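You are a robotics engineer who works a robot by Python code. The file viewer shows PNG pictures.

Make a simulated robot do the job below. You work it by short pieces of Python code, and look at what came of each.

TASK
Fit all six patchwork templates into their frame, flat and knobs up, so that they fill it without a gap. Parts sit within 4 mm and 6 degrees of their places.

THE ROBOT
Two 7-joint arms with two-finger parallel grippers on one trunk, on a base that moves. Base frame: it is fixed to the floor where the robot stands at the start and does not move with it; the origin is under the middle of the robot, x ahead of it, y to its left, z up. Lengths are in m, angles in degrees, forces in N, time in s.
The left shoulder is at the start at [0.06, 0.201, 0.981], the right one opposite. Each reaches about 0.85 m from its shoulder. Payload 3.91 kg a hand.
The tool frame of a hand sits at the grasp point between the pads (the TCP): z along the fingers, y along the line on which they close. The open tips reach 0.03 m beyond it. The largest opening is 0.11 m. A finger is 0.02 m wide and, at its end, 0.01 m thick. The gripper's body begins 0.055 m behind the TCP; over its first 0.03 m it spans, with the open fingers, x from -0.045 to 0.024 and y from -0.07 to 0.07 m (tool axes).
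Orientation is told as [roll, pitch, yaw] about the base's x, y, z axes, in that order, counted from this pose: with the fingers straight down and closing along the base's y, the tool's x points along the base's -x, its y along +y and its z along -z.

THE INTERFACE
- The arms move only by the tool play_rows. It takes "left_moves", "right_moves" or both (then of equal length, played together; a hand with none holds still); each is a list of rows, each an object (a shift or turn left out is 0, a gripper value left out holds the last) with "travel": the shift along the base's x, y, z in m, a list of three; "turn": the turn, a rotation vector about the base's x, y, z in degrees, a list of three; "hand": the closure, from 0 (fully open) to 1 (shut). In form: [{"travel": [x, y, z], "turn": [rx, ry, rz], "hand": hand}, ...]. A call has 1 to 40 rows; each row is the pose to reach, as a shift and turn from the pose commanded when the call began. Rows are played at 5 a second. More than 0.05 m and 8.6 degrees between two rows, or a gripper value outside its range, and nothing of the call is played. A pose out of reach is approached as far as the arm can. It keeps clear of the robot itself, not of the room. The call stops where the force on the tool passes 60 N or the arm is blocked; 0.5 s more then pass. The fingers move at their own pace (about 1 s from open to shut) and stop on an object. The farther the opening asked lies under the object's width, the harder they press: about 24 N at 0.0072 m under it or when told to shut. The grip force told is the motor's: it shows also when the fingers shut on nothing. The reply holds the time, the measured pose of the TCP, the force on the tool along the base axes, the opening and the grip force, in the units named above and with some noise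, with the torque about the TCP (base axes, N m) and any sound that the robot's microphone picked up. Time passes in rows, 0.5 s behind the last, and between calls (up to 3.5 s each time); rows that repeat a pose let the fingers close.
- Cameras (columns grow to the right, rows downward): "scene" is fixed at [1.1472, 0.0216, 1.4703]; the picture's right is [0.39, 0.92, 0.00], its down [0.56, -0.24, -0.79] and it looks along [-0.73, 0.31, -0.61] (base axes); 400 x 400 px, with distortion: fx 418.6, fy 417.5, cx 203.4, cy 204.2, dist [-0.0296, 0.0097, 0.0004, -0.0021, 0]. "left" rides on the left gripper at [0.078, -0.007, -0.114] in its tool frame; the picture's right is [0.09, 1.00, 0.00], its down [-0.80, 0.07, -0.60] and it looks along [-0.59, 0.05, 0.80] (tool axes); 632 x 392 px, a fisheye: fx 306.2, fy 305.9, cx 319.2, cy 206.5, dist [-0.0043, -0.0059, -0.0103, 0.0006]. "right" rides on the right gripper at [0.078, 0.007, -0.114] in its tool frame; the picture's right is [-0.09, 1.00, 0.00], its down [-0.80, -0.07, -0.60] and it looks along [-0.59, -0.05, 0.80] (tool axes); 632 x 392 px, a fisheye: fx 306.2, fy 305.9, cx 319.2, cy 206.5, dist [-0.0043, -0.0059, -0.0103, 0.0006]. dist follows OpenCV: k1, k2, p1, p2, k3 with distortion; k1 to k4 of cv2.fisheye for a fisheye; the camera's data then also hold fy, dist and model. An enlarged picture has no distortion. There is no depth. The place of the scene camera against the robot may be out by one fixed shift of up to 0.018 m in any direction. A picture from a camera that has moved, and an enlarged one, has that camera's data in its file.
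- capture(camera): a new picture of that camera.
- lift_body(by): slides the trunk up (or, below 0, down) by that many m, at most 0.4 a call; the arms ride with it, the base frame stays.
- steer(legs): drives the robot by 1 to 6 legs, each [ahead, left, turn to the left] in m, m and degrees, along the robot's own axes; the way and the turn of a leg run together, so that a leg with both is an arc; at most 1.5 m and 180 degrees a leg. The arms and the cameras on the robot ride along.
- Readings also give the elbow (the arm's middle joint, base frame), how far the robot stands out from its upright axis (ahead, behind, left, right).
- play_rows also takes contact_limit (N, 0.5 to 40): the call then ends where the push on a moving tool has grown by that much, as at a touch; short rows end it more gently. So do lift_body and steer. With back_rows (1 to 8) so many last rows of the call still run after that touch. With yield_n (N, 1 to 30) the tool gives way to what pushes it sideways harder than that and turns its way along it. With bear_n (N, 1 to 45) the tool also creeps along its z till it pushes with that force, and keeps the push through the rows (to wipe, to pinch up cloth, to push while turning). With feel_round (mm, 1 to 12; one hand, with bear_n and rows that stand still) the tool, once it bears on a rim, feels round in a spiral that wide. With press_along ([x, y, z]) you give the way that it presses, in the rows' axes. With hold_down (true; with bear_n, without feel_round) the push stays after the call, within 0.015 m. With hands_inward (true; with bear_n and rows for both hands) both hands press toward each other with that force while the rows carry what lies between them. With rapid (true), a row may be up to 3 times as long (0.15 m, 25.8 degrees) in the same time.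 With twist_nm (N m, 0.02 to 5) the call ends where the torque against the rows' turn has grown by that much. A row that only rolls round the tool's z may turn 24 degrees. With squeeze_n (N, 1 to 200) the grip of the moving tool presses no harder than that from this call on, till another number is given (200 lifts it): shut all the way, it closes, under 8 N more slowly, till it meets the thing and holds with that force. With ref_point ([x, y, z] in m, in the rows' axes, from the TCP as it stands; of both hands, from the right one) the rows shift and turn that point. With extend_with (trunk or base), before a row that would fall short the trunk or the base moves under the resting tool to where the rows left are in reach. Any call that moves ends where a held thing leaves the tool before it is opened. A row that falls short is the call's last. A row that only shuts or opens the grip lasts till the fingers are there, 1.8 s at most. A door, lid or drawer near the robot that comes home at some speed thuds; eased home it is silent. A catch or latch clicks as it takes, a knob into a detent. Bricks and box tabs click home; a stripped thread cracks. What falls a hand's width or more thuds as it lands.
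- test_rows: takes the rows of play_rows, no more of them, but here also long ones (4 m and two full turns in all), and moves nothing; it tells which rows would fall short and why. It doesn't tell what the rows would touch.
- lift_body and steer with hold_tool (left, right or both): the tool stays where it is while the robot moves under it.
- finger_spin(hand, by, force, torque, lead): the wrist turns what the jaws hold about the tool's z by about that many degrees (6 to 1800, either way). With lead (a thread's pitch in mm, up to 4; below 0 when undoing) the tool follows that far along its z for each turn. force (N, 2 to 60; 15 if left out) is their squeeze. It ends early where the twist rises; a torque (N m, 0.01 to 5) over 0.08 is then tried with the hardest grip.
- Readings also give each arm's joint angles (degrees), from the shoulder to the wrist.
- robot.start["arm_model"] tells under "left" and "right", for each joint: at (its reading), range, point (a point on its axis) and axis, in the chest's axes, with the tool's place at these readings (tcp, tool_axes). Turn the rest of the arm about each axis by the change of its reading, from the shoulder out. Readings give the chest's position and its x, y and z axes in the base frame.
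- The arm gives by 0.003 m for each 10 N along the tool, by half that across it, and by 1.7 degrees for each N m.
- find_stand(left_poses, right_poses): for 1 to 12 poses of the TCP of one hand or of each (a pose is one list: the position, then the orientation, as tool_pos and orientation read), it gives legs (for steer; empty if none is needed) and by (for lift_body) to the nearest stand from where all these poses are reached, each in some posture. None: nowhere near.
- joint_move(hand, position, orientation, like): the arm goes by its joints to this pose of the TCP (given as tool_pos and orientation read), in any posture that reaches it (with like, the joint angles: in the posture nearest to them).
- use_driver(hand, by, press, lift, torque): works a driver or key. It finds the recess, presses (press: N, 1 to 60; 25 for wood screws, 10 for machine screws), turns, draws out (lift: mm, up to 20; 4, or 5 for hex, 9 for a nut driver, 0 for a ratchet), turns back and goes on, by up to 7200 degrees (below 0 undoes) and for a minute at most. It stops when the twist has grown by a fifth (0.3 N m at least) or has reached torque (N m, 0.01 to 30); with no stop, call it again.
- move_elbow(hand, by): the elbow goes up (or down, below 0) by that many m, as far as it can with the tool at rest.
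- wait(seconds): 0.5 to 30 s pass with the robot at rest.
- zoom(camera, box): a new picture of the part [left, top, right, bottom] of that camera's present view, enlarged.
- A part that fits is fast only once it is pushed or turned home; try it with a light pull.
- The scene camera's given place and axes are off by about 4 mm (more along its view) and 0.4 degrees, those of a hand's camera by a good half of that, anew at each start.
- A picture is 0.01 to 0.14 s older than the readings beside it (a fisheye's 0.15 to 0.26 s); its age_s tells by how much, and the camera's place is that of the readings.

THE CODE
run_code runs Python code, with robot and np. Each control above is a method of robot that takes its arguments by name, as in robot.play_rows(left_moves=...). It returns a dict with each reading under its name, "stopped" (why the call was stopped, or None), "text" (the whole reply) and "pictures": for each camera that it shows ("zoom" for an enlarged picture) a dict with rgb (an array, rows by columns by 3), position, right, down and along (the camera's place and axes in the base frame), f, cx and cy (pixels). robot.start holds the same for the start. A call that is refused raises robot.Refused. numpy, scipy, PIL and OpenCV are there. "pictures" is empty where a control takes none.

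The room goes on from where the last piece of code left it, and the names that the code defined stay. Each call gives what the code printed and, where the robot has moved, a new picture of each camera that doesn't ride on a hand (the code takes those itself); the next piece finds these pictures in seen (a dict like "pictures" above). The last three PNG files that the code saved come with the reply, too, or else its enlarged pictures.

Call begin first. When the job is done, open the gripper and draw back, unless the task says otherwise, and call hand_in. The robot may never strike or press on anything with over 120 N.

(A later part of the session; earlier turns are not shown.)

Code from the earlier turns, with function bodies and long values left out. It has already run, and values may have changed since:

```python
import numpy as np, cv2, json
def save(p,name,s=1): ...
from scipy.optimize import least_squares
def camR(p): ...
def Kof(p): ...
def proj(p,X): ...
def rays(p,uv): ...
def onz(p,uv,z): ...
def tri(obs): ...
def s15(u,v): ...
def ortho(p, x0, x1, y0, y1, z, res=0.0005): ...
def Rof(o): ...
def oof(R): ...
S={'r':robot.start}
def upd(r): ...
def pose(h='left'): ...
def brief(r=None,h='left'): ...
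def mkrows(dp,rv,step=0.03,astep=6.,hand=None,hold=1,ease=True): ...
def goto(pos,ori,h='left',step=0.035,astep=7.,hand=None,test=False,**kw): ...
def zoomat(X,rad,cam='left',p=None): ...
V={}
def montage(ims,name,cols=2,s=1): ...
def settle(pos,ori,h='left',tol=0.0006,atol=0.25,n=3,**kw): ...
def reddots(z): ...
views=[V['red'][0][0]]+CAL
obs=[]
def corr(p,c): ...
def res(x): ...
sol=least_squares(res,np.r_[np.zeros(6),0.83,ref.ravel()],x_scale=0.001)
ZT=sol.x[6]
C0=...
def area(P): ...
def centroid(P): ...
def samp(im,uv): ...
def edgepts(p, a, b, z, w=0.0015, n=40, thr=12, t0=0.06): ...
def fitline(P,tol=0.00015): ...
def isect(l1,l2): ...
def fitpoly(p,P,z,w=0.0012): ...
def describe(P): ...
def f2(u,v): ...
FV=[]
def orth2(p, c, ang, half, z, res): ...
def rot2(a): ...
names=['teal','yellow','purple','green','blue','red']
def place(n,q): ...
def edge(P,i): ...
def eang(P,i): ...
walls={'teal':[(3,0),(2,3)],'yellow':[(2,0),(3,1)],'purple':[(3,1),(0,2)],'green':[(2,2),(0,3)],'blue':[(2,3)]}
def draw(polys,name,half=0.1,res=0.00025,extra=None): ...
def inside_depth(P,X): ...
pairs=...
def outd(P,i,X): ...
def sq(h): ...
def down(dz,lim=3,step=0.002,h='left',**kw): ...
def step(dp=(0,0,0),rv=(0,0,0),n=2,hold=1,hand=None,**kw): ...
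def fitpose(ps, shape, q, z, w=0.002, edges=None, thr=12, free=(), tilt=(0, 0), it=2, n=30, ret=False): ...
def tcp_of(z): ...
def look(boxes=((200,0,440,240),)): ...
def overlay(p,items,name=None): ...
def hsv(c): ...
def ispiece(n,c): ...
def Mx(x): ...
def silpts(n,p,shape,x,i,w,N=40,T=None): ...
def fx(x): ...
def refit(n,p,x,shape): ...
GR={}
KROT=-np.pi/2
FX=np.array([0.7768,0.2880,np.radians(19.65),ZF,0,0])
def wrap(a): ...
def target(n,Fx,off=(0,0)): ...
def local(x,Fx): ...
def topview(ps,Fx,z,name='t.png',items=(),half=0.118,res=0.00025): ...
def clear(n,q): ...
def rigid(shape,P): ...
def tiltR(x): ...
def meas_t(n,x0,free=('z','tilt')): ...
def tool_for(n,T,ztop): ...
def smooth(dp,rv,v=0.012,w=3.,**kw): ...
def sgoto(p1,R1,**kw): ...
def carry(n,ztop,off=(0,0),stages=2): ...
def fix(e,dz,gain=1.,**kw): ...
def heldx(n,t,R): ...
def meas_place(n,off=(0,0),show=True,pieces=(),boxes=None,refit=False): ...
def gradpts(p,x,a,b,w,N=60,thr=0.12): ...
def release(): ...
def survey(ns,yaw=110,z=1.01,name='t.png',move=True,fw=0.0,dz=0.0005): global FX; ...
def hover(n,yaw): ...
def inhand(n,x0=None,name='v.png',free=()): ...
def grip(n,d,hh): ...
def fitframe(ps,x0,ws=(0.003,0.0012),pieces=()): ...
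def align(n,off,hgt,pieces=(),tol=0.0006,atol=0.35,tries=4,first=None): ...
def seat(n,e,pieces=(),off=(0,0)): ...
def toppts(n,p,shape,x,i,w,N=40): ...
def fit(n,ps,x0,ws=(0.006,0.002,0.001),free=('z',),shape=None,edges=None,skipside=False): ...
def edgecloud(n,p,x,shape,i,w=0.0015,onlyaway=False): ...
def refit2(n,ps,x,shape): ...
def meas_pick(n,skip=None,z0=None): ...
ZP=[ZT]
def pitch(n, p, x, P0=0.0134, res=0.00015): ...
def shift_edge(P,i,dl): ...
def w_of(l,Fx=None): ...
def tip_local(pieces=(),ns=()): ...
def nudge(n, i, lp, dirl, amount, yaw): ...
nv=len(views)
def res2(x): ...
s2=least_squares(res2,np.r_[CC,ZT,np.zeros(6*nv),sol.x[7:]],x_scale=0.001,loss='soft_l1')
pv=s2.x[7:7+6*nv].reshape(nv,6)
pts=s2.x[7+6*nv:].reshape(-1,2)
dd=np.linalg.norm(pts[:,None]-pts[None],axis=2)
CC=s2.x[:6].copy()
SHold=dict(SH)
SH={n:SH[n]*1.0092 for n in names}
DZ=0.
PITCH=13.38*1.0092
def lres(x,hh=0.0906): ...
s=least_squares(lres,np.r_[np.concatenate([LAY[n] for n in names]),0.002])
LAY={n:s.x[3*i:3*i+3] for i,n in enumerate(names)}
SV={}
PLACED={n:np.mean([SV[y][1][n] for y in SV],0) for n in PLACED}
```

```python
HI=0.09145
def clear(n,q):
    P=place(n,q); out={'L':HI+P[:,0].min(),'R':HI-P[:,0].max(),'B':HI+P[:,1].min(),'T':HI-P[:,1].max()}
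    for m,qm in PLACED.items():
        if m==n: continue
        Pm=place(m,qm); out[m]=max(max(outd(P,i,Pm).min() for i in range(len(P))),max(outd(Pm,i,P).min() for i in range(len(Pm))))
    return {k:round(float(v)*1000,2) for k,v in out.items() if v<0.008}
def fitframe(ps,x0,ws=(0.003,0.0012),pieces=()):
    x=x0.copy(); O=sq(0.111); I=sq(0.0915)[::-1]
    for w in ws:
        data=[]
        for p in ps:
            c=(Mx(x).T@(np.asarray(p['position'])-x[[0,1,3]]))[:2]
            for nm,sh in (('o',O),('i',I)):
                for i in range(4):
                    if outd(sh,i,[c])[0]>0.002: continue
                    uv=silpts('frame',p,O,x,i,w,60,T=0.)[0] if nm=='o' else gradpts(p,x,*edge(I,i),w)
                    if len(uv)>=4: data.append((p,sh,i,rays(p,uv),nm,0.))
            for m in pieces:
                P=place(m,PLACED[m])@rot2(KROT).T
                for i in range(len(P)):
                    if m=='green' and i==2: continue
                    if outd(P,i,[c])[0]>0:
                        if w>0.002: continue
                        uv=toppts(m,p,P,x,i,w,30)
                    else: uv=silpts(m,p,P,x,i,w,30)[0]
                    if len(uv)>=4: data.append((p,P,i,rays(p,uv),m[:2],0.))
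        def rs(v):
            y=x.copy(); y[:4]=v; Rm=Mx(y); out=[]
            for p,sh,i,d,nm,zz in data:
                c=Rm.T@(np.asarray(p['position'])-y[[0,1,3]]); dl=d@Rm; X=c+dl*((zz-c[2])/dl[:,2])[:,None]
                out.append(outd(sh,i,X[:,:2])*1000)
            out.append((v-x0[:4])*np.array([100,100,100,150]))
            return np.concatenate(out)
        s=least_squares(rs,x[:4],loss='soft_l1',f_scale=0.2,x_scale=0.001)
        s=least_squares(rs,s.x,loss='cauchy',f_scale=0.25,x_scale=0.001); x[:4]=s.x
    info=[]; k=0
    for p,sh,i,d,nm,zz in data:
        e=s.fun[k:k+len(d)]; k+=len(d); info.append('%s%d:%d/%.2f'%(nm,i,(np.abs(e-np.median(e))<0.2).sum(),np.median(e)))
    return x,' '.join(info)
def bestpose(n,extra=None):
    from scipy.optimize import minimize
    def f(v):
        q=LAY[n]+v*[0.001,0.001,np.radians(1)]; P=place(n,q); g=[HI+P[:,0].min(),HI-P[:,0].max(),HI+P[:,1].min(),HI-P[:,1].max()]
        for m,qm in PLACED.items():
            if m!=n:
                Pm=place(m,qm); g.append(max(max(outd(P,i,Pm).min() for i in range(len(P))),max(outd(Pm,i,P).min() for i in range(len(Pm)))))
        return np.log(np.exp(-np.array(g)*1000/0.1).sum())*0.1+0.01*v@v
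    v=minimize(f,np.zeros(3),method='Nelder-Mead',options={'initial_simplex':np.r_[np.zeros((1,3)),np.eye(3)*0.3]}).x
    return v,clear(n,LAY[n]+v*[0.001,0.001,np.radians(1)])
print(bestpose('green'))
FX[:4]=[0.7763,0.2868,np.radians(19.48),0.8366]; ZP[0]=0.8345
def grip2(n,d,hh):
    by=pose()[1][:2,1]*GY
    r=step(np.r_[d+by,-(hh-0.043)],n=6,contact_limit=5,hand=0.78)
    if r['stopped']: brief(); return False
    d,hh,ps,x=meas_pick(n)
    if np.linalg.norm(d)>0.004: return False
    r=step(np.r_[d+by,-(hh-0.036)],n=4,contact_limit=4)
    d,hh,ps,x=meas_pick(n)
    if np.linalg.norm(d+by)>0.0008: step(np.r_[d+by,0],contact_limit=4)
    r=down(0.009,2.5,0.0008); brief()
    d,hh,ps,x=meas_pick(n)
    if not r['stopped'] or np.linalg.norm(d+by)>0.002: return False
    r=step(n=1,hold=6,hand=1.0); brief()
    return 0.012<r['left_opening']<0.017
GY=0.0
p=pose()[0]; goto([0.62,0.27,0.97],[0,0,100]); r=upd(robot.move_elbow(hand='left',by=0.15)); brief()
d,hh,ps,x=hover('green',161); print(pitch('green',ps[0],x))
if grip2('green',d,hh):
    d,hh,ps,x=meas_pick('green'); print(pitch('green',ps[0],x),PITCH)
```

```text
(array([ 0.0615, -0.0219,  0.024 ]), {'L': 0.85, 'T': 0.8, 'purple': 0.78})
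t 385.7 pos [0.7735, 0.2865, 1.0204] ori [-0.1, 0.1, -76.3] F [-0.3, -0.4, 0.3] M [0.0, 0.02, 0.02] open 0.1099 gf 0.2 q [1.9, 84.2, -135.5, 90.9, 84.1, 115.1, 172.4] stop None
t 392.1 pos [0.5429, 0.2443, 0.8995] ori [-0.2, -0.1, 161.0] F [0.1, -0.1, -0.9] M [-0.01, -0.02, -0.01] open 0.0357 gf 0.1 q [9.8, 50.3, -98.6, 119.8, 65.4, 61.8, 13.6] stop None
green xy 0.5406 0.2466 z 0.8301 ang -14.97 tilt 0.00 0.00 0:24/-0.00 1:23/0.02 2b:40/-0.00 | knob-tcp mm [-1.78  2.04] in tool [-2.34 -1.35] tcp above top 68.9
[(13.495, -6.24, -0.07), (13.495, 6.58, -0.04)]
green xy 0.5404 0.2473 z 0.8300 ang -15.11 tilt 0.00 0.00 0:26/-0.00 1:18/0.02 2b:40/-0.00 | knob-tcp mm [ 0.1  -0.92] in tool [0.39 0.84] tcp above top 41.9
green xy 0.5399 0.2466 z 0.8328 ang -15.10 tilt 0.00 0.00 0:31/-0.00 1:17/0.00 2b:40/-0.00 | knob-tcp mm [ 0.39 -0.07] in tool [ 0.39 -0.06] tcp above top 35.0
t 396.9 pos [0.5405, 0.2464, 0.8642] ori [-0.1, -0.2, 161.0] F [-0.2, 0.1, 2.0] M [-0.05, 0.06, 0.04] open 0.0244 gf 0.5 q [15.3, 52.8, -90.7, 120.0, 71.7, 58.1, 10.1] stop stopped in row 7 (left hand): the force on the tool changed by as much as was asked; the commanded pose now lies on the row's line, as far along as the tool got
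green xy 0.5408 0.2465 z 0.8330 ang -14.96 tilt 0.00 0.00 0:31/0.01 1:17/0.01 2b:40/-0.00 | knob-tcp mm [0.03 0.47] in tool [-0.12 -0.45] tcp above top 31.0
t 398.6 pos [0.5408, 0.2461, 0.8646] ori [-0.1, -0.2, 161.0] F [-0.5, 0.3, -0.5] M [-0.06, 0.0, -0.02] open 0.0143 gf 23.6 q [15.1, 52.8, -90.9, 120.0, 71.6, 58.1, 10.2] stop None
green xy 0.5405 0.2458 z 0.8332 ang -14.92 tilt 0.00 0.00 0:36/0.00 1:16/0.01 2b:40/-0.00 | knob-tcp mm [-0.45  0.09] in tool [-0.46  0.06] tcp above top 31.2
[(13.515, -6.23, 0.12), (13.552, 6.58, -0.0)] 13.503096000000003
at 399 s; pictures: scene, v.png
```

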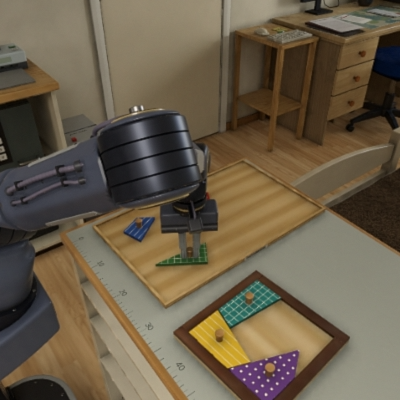

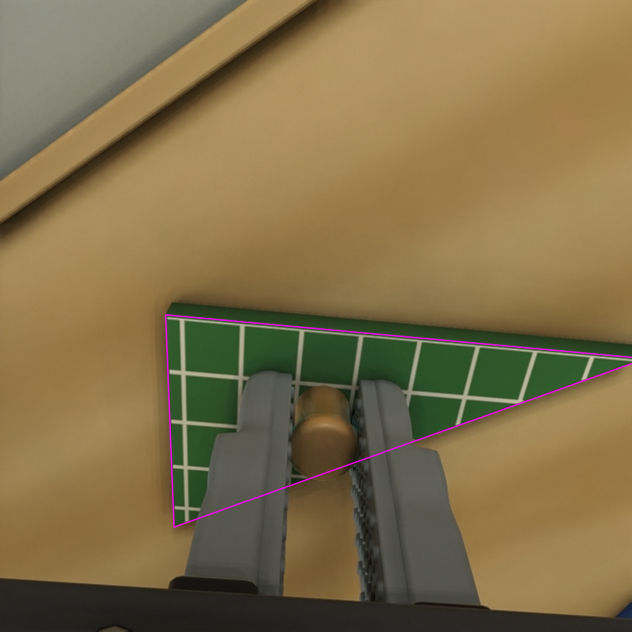

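```python
def regauge(n,x,skip):
    ps,(t,R)=look(((200,60,450,250),))
    x,info=fit(n,ps,x if x is not None else heldx(n,t,R),ws=(0.003,0.001),skipside=skip)
    GR[n]=(R.T@(x[[0,1,3]]-t),R.T@Mx(x)); print('gauge',fx(x),info,np.round(GR[n][0]*1000,2),pitch(n,ps[0],x)); overlay(ps[0],[(SH[n],x)],'v.png'); return x
regauge('green',x,False)
r=smooth([0,0,0.045],[0,0,0],v=0.008); brief(); print(r['left_elbow'])
r=upd(robot.move_elbow(hand='left',by=0.15)); brief(); print(r['left_elbow'])
regauge('green',None,False)
off=(0.0000,0.0)
if carry('green',0.878,off,stages=3):
    r=upd(robot.move_elbow(hand='left',by=0.06)); brief(); print(r['left_elbow'])
    r=smooth([0,0,-0.024],[0,0,0],v=0.006); brief()
    e,hh,q,ps,Fx=meas_place('green',off,pieces=['purple','yellow'])
```

```text
gauge xy 0.5405 0.2458 z 0.8333 ang -14.91 tilt 0.00 0.00 0:36/-0.00 1:16/0.00 2b:40/-0.00 [-0.27 -0.42 31.14] [(13.511, -6.24, 0.1), (13.517, 6.57, 0.01)]
t 400.8 pos [0.541, 0.2465, 0.9096] ori [-0.1, -0.2, 161.0] F [-0.1, 0.7, -0.9] M [0.0, 0.01, 0.0] open 0.0143 gf 23.8 q [9.3, 49.5, -99.9, 119.3, 63.6, 62.5, 14.3] stop None
[0.7743, 0.0932, 1.258]
t 402.2 pos [0.5405, 0.2467, 0.9095] ori [-0.2, -0.2, 161.0] F [0.3, 0.4, -0.6] M [-0.02, -0.02, 0.0] open 0.0143 gf 24.2 q [11.5, 17.8, -75.7, 119.3, 24.7, 37.7, 46.3] stop None
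[0.6194, 0.0668, 1.3635]
gauge xy 0.5390 0.2456 z 0.8784 ang -14.94 tilt -0.01 0.02 0:36/-0.01 1:16/0.01 2b:40/-0.00 [-0.39 -0.44 31.37] [(13.52, -6.22, 0.1), (13.573, 6.59, -0.03)]
tool target [0.8252 0.3606 0.9094] [  -0.1341   -0.2923 -159.9826]
t 405.1 pos [0.635, 0.2839, 0.9087] ori [0.0, -0.3, 174.0] F [0.4, -0.2, 0.3] M [0.0, 0.0, 0.01] open 0.0143 gf 24.0 q [4.2, 30.7, -73.9, 109.4, 32.6, 45.0, 69.2] stop None
held green xy 0.6356 0.2834 z 0.8774 ang -2.06 tilt -0.14 0.18 0:17/-0.02 1:17/0.00 rel [-0.25 -0.4  31.37] dang -0.05
t 408.2 pos [0.7317, 0.3225, 0.9092] ori [-0.3, -0.5, -172.8] F [-0.2, -0.5, 0.4] M [-0.04, 0.01, 0.0] open 0.0143 gf 23.8 q [2.5, 42.9, -72.1, 94.3, 38.3, 54.6, 92.5] stop None
held green xy 0.7305 0.3229 z 0.8777 ang 11.01 tilt 0.17 0.20 0:36/0.00 1:14/0.02 rel [-0.41 -0.58 31.37] dang -0.04
t 411.3 pos [0.8237, 0.3602, 0.9099] ori [0.0, -0.1, -160.1] F [0.0, -0.4, -0.2] M [0.03, 0.0, -0.03] open 0.0143 gf 24.1 q [5.8, 53.3, -70.2, 74.3, 42.4, 65.1, 116.1] stop None
t 412.4 pos [0.8245, 0.3617, 0.9082] ori [0.0, 0.0, -160.1] F [-0.2, -1.4, -0.3] M [-0.05, 0.03, -0.01] open 0.0143 gf 23.4 q [14.7, 42.7, -46.5, 74.4, 19.2, 58.1, 129.2] stop None
[0.7342, 0.1057, 1.2799]
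t 414.1 pos [0.8243, 0.359, 0.8864] ori [0.0, -0.1, -160.1] F [0.1, 0.6, -0.8] M [0.02, 0.0, -0.02] open 0.0143 gf 24.2 q [16.1, 45.0, -45.5, 74.8, 20.6, 55.5, 128.5] stop None
 held xy 0.8249 0.3602 z 0.8539 ang 23.83 tilt -0.00 -0.41 slip [-0.03  0.1  -0.04] 0:13/-0.00 1:3/0.03 0:37/-0.02 1:10/0.02 0:36/0.02 1:10/-0.03
 frame xy 0.7753 0.2851 z 0.8367 ang 19.36 tilt 0.00 0.00 o2:7/0.18 i1:15/-0.19 o2:24/-0.11 i1:18/-0.02 pu2:8/0.24 o2:28/-0.06 o0:32/-0.14 i1:25/0.05 pu0:25/0.09 pu2:24/0.31 pu3:30/0.22 ye0:24/-0.02 ye1:8/-0.03 ye3:4/0.08
 => err mm [-1.22 -1.12] deg 0.06 top over frame top 17.2 clear {'L': 0.08, 'T': -0.8, 'purple': 2.44}
at 414 s; pictures: scene, v.png, t.png
```

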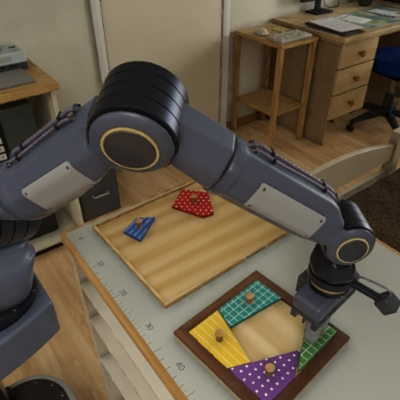

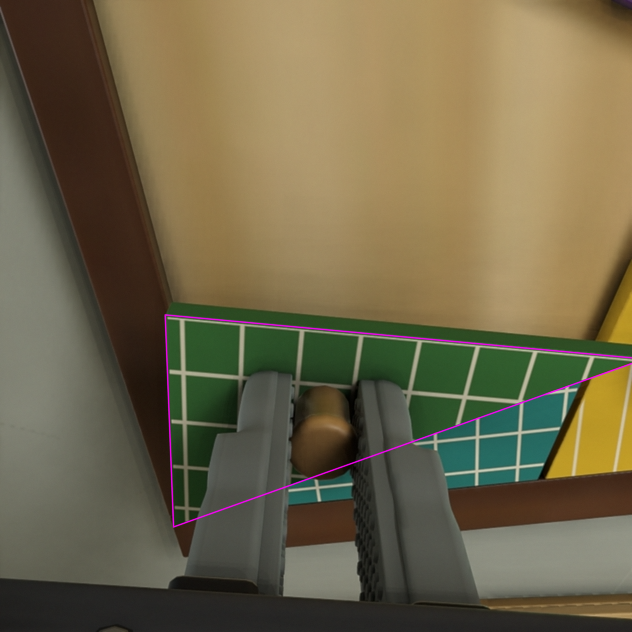

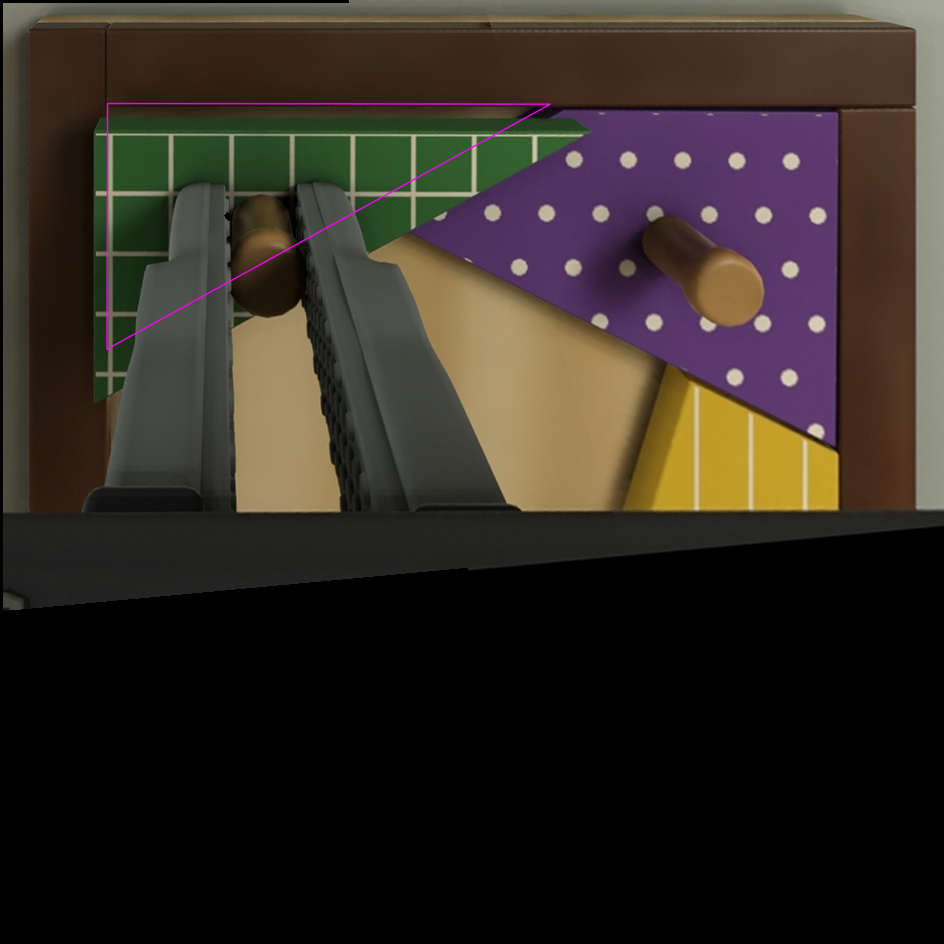

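```python
SH['purple']=SH['purple']*1.003
def fine(n,off,hgt,pieces,need,tries=8,cur=None,doff=0.):
    e,hh,q,ps,Fx=cur or meas_place(n,off,pieces=pieces)
    for i in range(tries):
        if np.linalg.norm(e[:2])>0.005: print('large error'); return False,(e,hh,q,ps,Fx)
        if min(clear(n,q).values())>=need and abs(hh-hgt)<0.0011: return True,(e,hh,q,ps,Fx)
        dz=-(hh-hgt) if abs(hh-hgt)>0.0007 else 0.
        ee=e+[0,0,doff]
        if abs(np.degrees(ee[2]))<0.15: ee[2]=0
        r=step(np.r_[ee[:2]*0.85,dz],[0,0,np.degrees(ee[2])*0.85],n=max(2,int(abs(dz)/0.002)+1),contact_limit=2.5)
        if r['stopped']: brief()
        e,hh,q,ps,Fx=meas_place(n,off,pieces=pieces)
    return False,(e,hh,q,ps,Fx)
import io,contextlib
def quiet(f,*a,**k):
    b=io.StringIO()
    with contextlib.redirect_stdout(b): o=f(*a,**k)
    L=b.getvalue().splitlines(); print('\n'.join([l for l in L[:-3] if not l.startswith((' held',' frame'))]+L[-3:])); return o
ok,cur=quiet(fine,'green',off,0.0098,['purple','yellow'],0.45,cur=(e,hh,q,ps,Fx))
print(ok)
if ok:
    r=down(0.0035,2,0.0007); brief(); cur=meas_place('green',off,pieces=['purple','yellow'])
```

```text
=> err mm [ 1.84 -0.27] deg 0.02 top over frame top 9.7 clear {'L': -0.1, 'T': 2.39, 'purple': -0.34}
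 => err mm [0.08 1.1 ] deg 0.01 top over frame top 10.1 clear {'L': 1.79, 'T': 1.19, 'purple': -0.18}
 => err mm [-0.29 -0.78] deg -0.02 top over frame top 9.1 clear {'L': 0.15, 'T': 0.24, 'purple': 1.48}
 => err mm [-0.73 -0.06] deg -0.01 top over frame top 9.6 clear {'L': 0.96, 'T': 0.05, 'purple': 1.24}
 => err mm [0.53 0.39] deg -0.0 top over frame top 9.9 clear {'L': 0.97, 'T': 1.39, 'purple': 0.05}
 => err mm [0.5  0.51] deg -0.0 top over frame top 9.9 clear {'L': 1.09, 'T': 1.4, 'purple': -0.01}
 held xy 0.8241 0.3604 z 0.8473 ang 23.85 tilt 0.14 -0.31 slip [-0.02  0.1  -0.05] 0:13/0.00 1:3/0.03 0:37/-0.01 1:11/0.01 0:36/0.03 1:9/-0.04
 frame xy 0.7755 0.2864 z 0.8374 ang 19.28 tilt 0.00 0.00 o2:9/0.23 i1:32/-0.10 o2:21/-0.13 i1:30/-0.09 pu2:9/0.32 o2:22/-0.09 o0:30/-0.16 i1:21/0.07 pu0:24/-0.04 pu2:23/0.23 pu3:30/0.17 ye0:24/0.05 ye1:6/-0.30
 => err mm [-0.18 -0.13] deg -0.03 top over frame top 9.9 clear {'L': 0.73, 'T': 0.56, 'purple': 0.92}
True
t 421.7 pos [0.8254, 0.3591, 0.8761] ori [-0.1, -0.1, -160.1] F [-0.9, -0.5, 1.0] M [0.03, 0.01, 0.04] open 0.0143 gf 24.5 q [16.6, 45.9, -45.1, 75.0, 21.1, 54.3, 128.2] stop None
 held xy 0.8245 0.3602 z 0.8442 ang 23.94 tilt 0.10 -0.27 slip [-0.03  0.1  -0.02] 0:13/0.00 1:3/0.03 0:38/-0.01 1:11/0.02 0:37/0.03 1:9/-0.01
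 frame xy 0.7761 0.2862 z 0.8369 ang 19.38 tilt 0.00 0.00 o2:11/0.17 i1:31/-0.11 o2:22/-0.12 i1:29/-0.11 pu2:10/0.27 o2:24/-0.07 o0:29/-0.16 i1:16/0.01 pu0:24/-0.04 pu2:22/0.21 pu3:30/0.16 ye0:24/0.01 ye1:5/-0.25
 => err mm [-0.04 -0.07] deg -0.02 top over frame top 7.3 clear {'L': 0.74, 'T': 0.71, 'purple': 0.79}
at 422 s; pictures: scene, t.png
```

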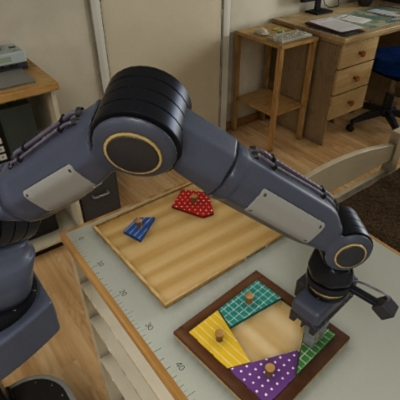

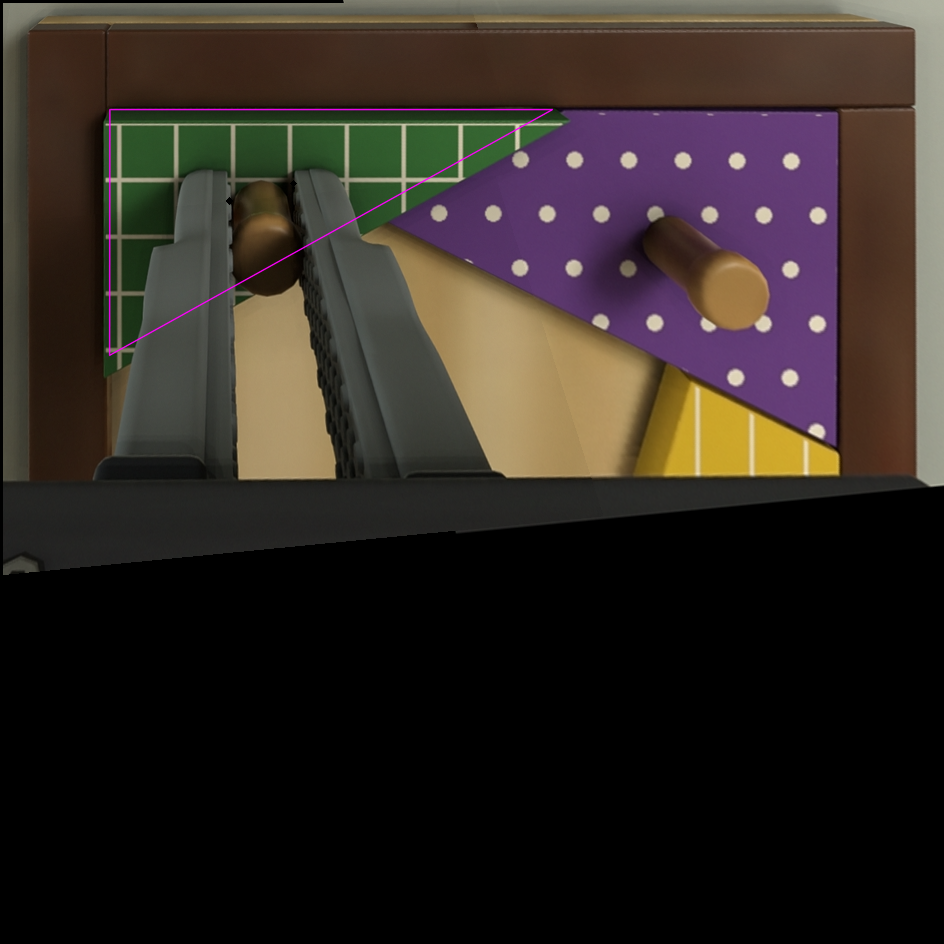

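```python
r=down(0.011,3,0.001); brief(); cur=meas_place('green',off,pieces=['purple','yellow']); e,hh,q,ps,Fx=cur
if hh<0.0012:
    release(); step(n=1,hold=1); r=step([0,0,0.03],n=3,hand=0.0)
    pls,Fx=survey(['teal','yellow','purple','green'],yaw=110,z=1.02,fw=-0.005,dz=0); brief()
    print(bestpose('blue'),bestpose('red'))
```

```text
t 422.9 pos [0.8248, 0.3603, 0.8752] ori [0.0, -0.1, -160.1] F [-0.7, -0.3, -0.5] M [0.01, 0.01, 0.02] open 0.0143 gf 24.0 q [16.7, 46.0, -45.1, 74.9, 21.2, 54.4, 128.1] stop stopped in row 3 (left hand): the force on the tool changed by as much as was asked; the commanded pose now lies on the row's line, as far along as the tool got
 held xy 0.8236 0.3612 z 0.8442 ang 23.80 tilt 0.02 -0.27 slip [-0.17  0.12  0.03] 0:13/-0.02 1:3/-0.05 0:38/-0.01 1:10/0.12 0:38/0.01 1:9/-0.12
 frame xy 0.7748 0.2873 z 0.8377 ang 19.20 tilt 0.00 0.00 o2:7/0.16 i1:31/-0.10 o2:21/-0.13 i1:29/-0.10 pu2:10/0.30 o2:21/-0.06 o0:28/-0.13 i1:22/-0.02 pu0:25/-0.04 pu2:19/0.24 pu3:30/0.14 ye0:24/0.02 ye1:5/-0.23
 => err mm [-0.19 -0.1 ] deg -0.05 top over frame top 6.5 clear {'L': 0.78, 'T': 0.53, 'purple': 0.92}
at 423 s; pictures: scene, t.png
```

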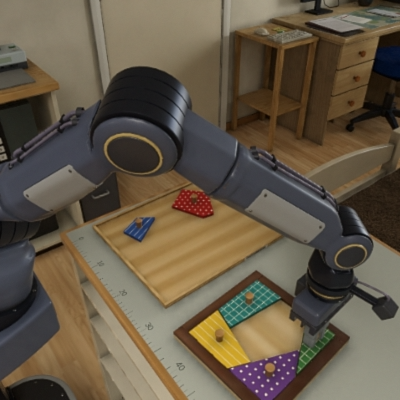

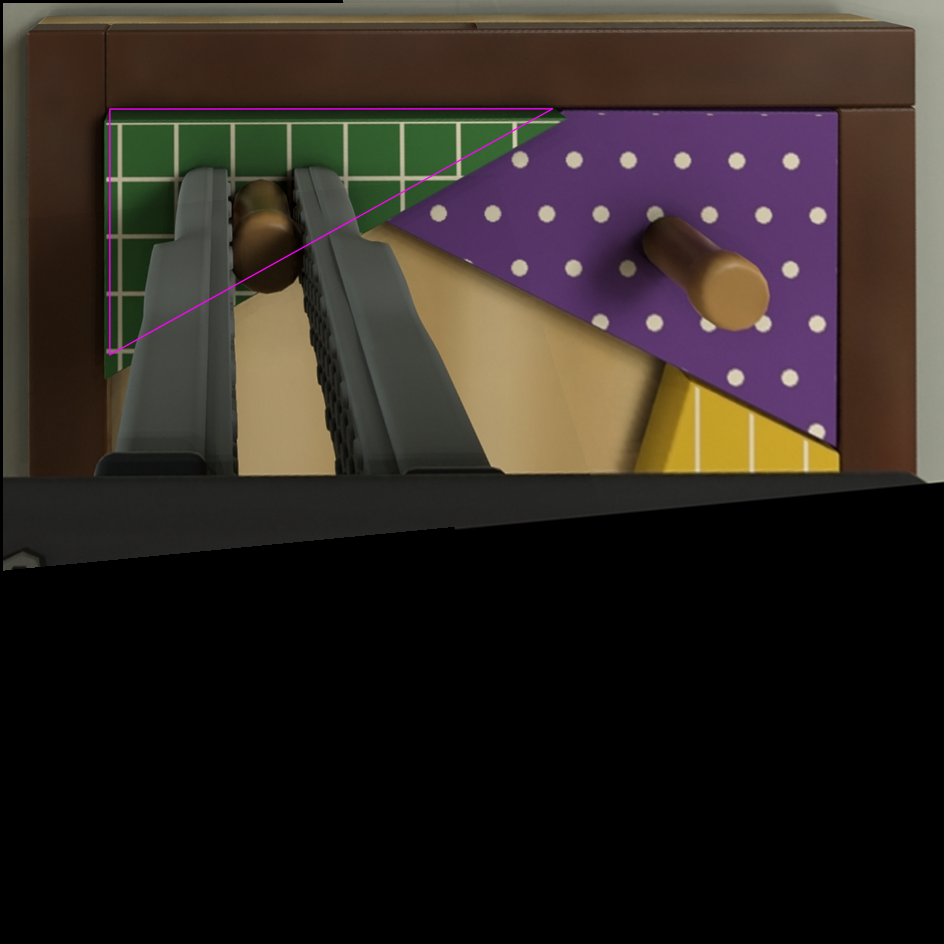

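```python
a=robot.zoom(camera='left',box=[235,125,305,195])['pictures']['zoom']['rgb']
b=robot.zoom(camera='left',box=[235,175,305,245])['pictures']['zoom']['rgb']
c_=robot.zoom(camera='left',box=[370,135,460,225])['pictures']['zoom']['rgb']
zs=robot.zoom(camera='scene',box=[285,312,352,379])['pictures']['zoom']['rgb']
montage([a,b,c_,cv2.resize(zs,(632,632),interpolation=cv2.INTER_CUBIC)],'m.png',2)
ps,(t,R)=look(((200,60,450,250),)); x0=heldx('green',t,R)
x,info=fit('green',ps,x0,ws=(0.002,0.001),free=('tilt',),skipside=False); print(fx(x0)); print(fx(x),info,pitch('green',ps[0],x))
```

```text
xy 0.8236 0.3612 z 0.8442 ang 23.80 tilt 0.02 -0.27
xy 0.8231 0.3611 z 0.8442 ang 23.75 tilt 0.81 0.20 0:37/0.00 1:16/-0.01 2b:24/-0.02 [(13.542, -6.12, -0.17), (13.663, 6.83, -0.17)]
at 423 s; pictures: m.png
```

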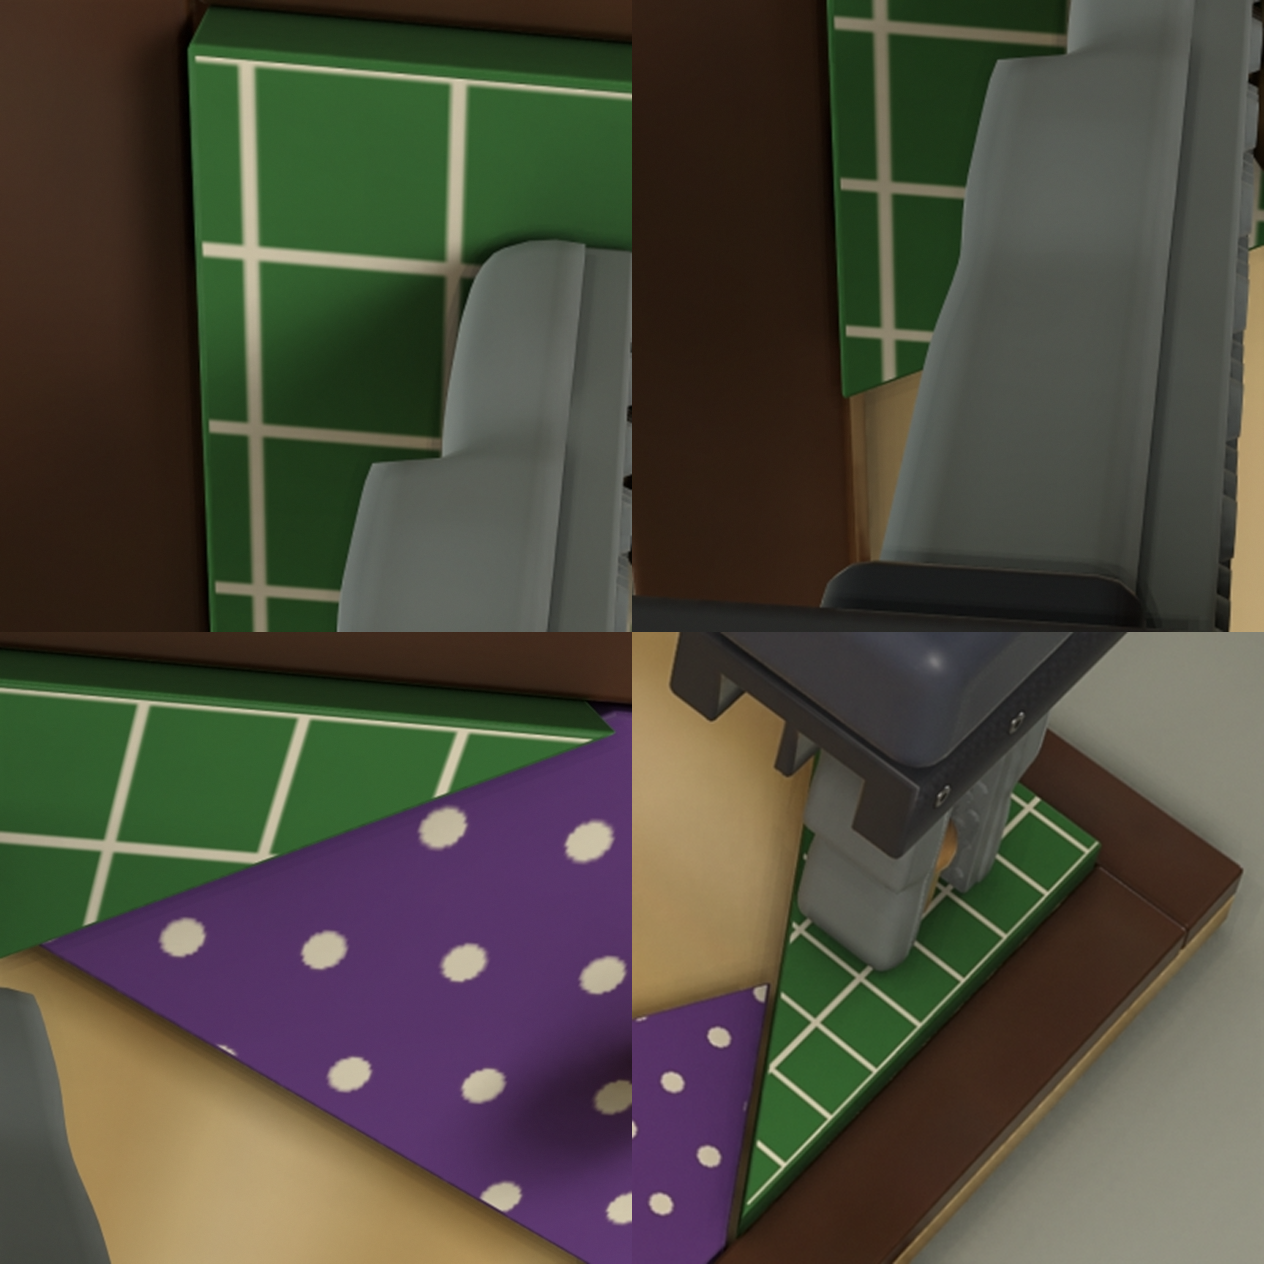

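```python
def lw(l): return rot2(FX[2]+KROT)@np.asarray(l,float)
r=step(np.r_[lw([0.0007,0]),0],n=2,contact_limit=3); brief()
cur=meas_place('green',off,pieces=['purple','yellow'],show=False)
r=down(0.009,3,0.001); brief(); cur=meas_place('green',off,pieces=['purple','yellow']); e,hh,q,ps,Fx=cur
```

```text
t 423.7 pos [0.8252, 0.3599, 0.8753] ori [-0.1, -0.2, -160.1] F [-1.6, 0.1, 0.3] M [-0.02, 0.08, 0.0] open 0.0143 gf 24.1 q [16.5, 46.0, -45.1, 74.9, 21.1, 54.4, 128.3] stop None
 held xy 0.8244 0.3608 z 0.8434 ang 23.88 tilt 0.14 -0.18 slip [-0.17  0.12  0.02] 0:13/-0.03 1:3/-0.06 0:38/-0.01 1:10/0.11 0:37/0.02 1:8/-0.13
 frame xy 0.7758 0.2867 z 0.8365 ang 19.32 tilt 0.00 0.00 o2:8/0.21 i1:32/-0.12 o2:22/-0.12 i1:29/-0.10 pu2:10/0.29 o2:27/-0.08 o0:24/-0.18 i1:19/-0.01 pu0:24/-0.05 pu2:21/0.24 pu3:27/0.16 ye0:24/0.01 ye1:5/-0.33
 => err mm [-0.22 -0.19] deg -0.02 top over frame top 7.0 clear {'L': 0.69, 'T': 0.51, 'purple': 0.99}
t 426.0 pos [0.8254, 0.3593, 0.8686] ori [0.0, -0.1, -160.1] F [-0.9, 0.5, 0.2] M [-0.05, 0.02, 0.01] open 0.0143 gf 23.8 q [17.0, 46.6, -44.8, 75.0, 21.5, 53.7, 128.0] stop stopped in row 9 (left hand): the force on the tool changed by as much as was asked; the commanded pose now lies on the row's line, as far along as the tool got
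 held xy 0.8243 0.3590 z 0.8365 ang 23.91 tilt 0.01 -0.27 slip [-0.35 -0.03 -0.09] 0:13/-0.03 1:3/-0.14 0:36/-0.00 1:10/0.13 0:35/0.04 1:10/-0.08
 frame xy 0.7749 0.2849 z 0.8362 ang 19.59 tilt 0.00 0.00 o2:8/0.07 i1:32/0.05 pu1:4/0.10 o2:18/-0.04 i1:29/0.01 pu1:13/0.01 pu2:8/-0.13 o2:26/-0.02 o0:28/-0.09 i1:22/0.13 pu0:25/0.12 pu1:26/0.13 pu2:21/0.17 pu3:30/0.16 ye0:20/-0.02
 => err mm [-1.21  0.06] deg 0.23 top over frame top 0.3 clear {'L': 1.08, 'T': -0.5, 'purple': 1.36}
at 426 s; pictures: scene, t.png
```

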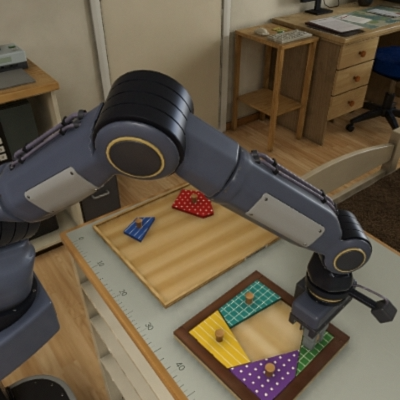

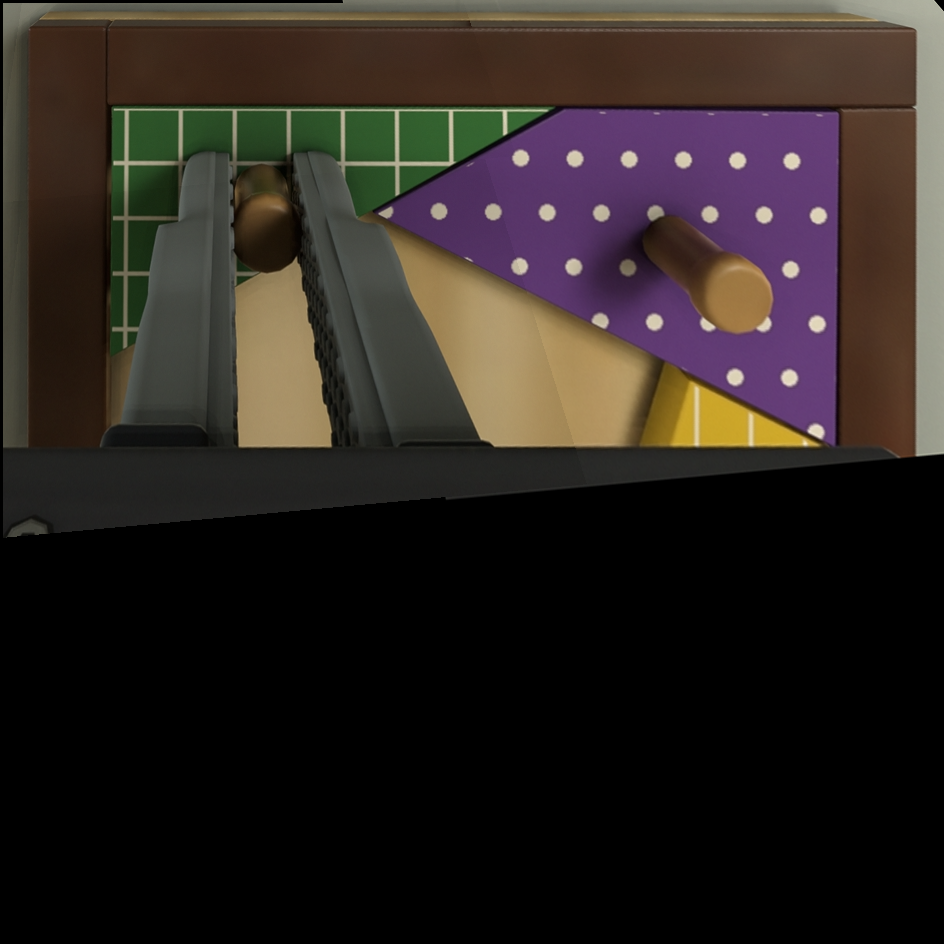

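```python
release(); r=step([0,0,0.03],n=3,hand=0.0)
pls,Fx=survey(['teal','yellow','purple','green'],yaw=110,z=1.02,fw=-0.005,dz=0); brief(); print(S['r']['left_elbow'])
print(bestpose('blue'),bestpose('red'))
```

```text
t 427.5 pos [0.8276, 0.3605, 0.8692] ori [0.0, -0.2, -160.1] F [0.4, -0.4, 0.2] M [0.01, -0.01, 0.01] open 0.0283 gf 0.0 q [17.1, 46.8, -44.7, 74.7, 21.5, 54.0, 128.1] stop None
t 429.1 pos [0.8256, 0.3596, 0.8996] ori [0.0, -0.2, -160.1] F [-0.3, 0.5, -0.2] M [0.03, 0.0, 0.01] open 0.0283 gf 0.1 q [15.0, 43.8, -46.3, 74.5, 19.9, 57.1, 129.0] stop None
frame xy 0.7761 0.2892 z 0.8356 ang 19.40 tilt -0.07 0.09 1:24/0.05 2:36/-0.03 0:6/0.00 1:39/-0.00 2:31/-0.04 3:41/0.07 0:36/-0.05 3:36/-0.03
teal off mm [-0.9  -0.72] deg 0.09 1t:31/-0.07 2:35/0.07 3:35/-0.03 0t:21/0.23 1t:12/0.03 3:12/-0.13
yellow off mm [ 0.65 -0.75] deg -0.03 0t:33/0.04 1:15/0.01 3:8/-0.04 1:11/0.02 2:7/0.05 0t:19/0.01 1:35/-0.00 2:35/0.05 3:40/-0.01
purple off mm [ 0.31 -0.  ] deg -0.47 1:37/0.01 2t:16/0.08 0:39/0.00 1:37/0.02 2t:35/-0.01 3:40/0.01 2t:4/0.11 3:5/0.05
green off mm [ 0.05 -0.18] deg 0.15 0:36/-0.06 1t:20/-0.39 2:28/-0.19 1t:13/-0.15 2:6/-0.39
teal {'L': -0.2, 'B': 0.01, 'yellow': 2.62}
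yellow {'R': 0.12, 'B': 0.06, 'teal': 2.62, 'purple': 1.22}
purple {'R': 0.12, 'T': 0.59, 'yellow': 1.22, 'green': 0.5}
green {'L': 0.85, 'T': 0.79, 'purple': 0.5}
t 434.2 pos [0.7784, 0.2807, 1.0202] ori [0.2, -0.3, 110.2] F [-0.3, 0.0, -0.2] M [0.01, 0.01, 0.01] open 0.11 gf 0.0 q [7.3, 15.1, -35.4, 91.6, -7.5, 62.9, 57.9] stop None
[0.6101, 0.0593, 1.3698]
(array([16.2571,  2.4381, -0.3926]), {'teal': 6.73, 'green': 6.73}) (array([ 0.0933, -0.5539,  0.1451]), {'teal': 1.45, 'yellow': 1.55, 'purple': 1.53, 'green': 1.47})
at 434 s; pictures: scene, t.png
```

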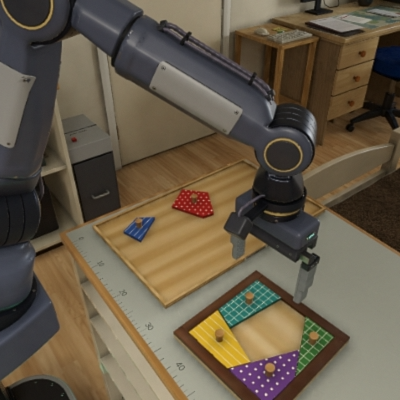

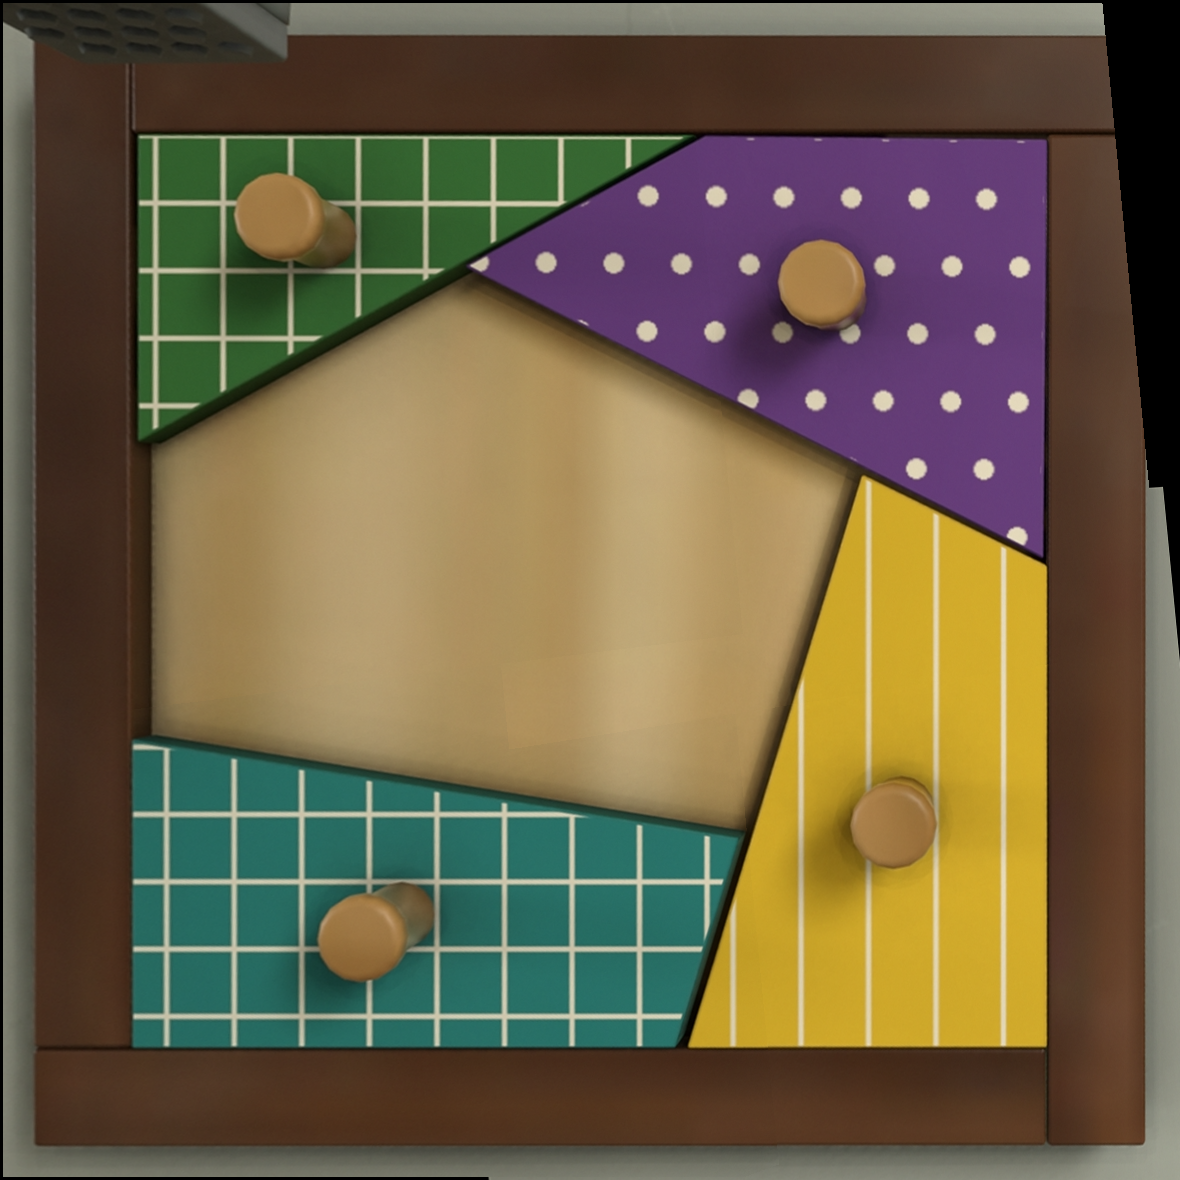

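```python
x_,info=fit('green',pls,np.r_[PLACED['green']+[0,0.0005,0],0],ws=(0.001,),free=(),skipside=True,edges=[0,1]); PLACED['green']=x_[:3]; print(info,(x_[:2]-LAY['green'][:2])*1000,clear('green',x_[:3]))
r=goto([0.60,0.27,0.96],[0,0,165]); brief()
ZP[0]=0.832; GY=0.0003
d,hh,ps,x=hover('blue',221); print(S['r']['left_elbow'],pitch('blue',ps[0],x))
```

```text
0:37/0.00 1t:29/-0.02 1t:13/0.02 [0.1592 0.3079] {'L': 0.83, 'T': 0.36, 'purple': 0.76}
t 436.5 pos [0.5994, 0.2696, 0.9601] ori [0.1, 0.5, 164.7] F [-0.9, 0.6, 0.4] M [0.03, 0.01, 0.02] open 0.11 gf 0.0 q [17.5, 5.2, -50.4, 111.2, -4.3, 47.1, 85.6] stop None
t 442.0 pos [0.4059, 0.175, 0.902] ori [-0.1, -0.4, -139.0] F [0.7, 0.2, 0.9] M [-0.01, -0.04, -0.02] open 0.0351 gf 0.2 q [44.4, 11.3, -69.1, 125.2, 30.9, 35.5, 72.5] stop None
blue xy 0.4064 0.1736 z 0.8338 ang -0.12 tilt 0.00 0.00 0t:33/0.08 1:20/-0.15 2:35/0.11 3:24/-0.07 | knob-tcp mm [ 1.48 -2.75] in tool [-0.69  3.05] tcp above top 68.2
[0.563, 0.0813, 1.3617] [(13.464, 6.64, 0.09)]
at 442 s; pictures: scene, v.png
```

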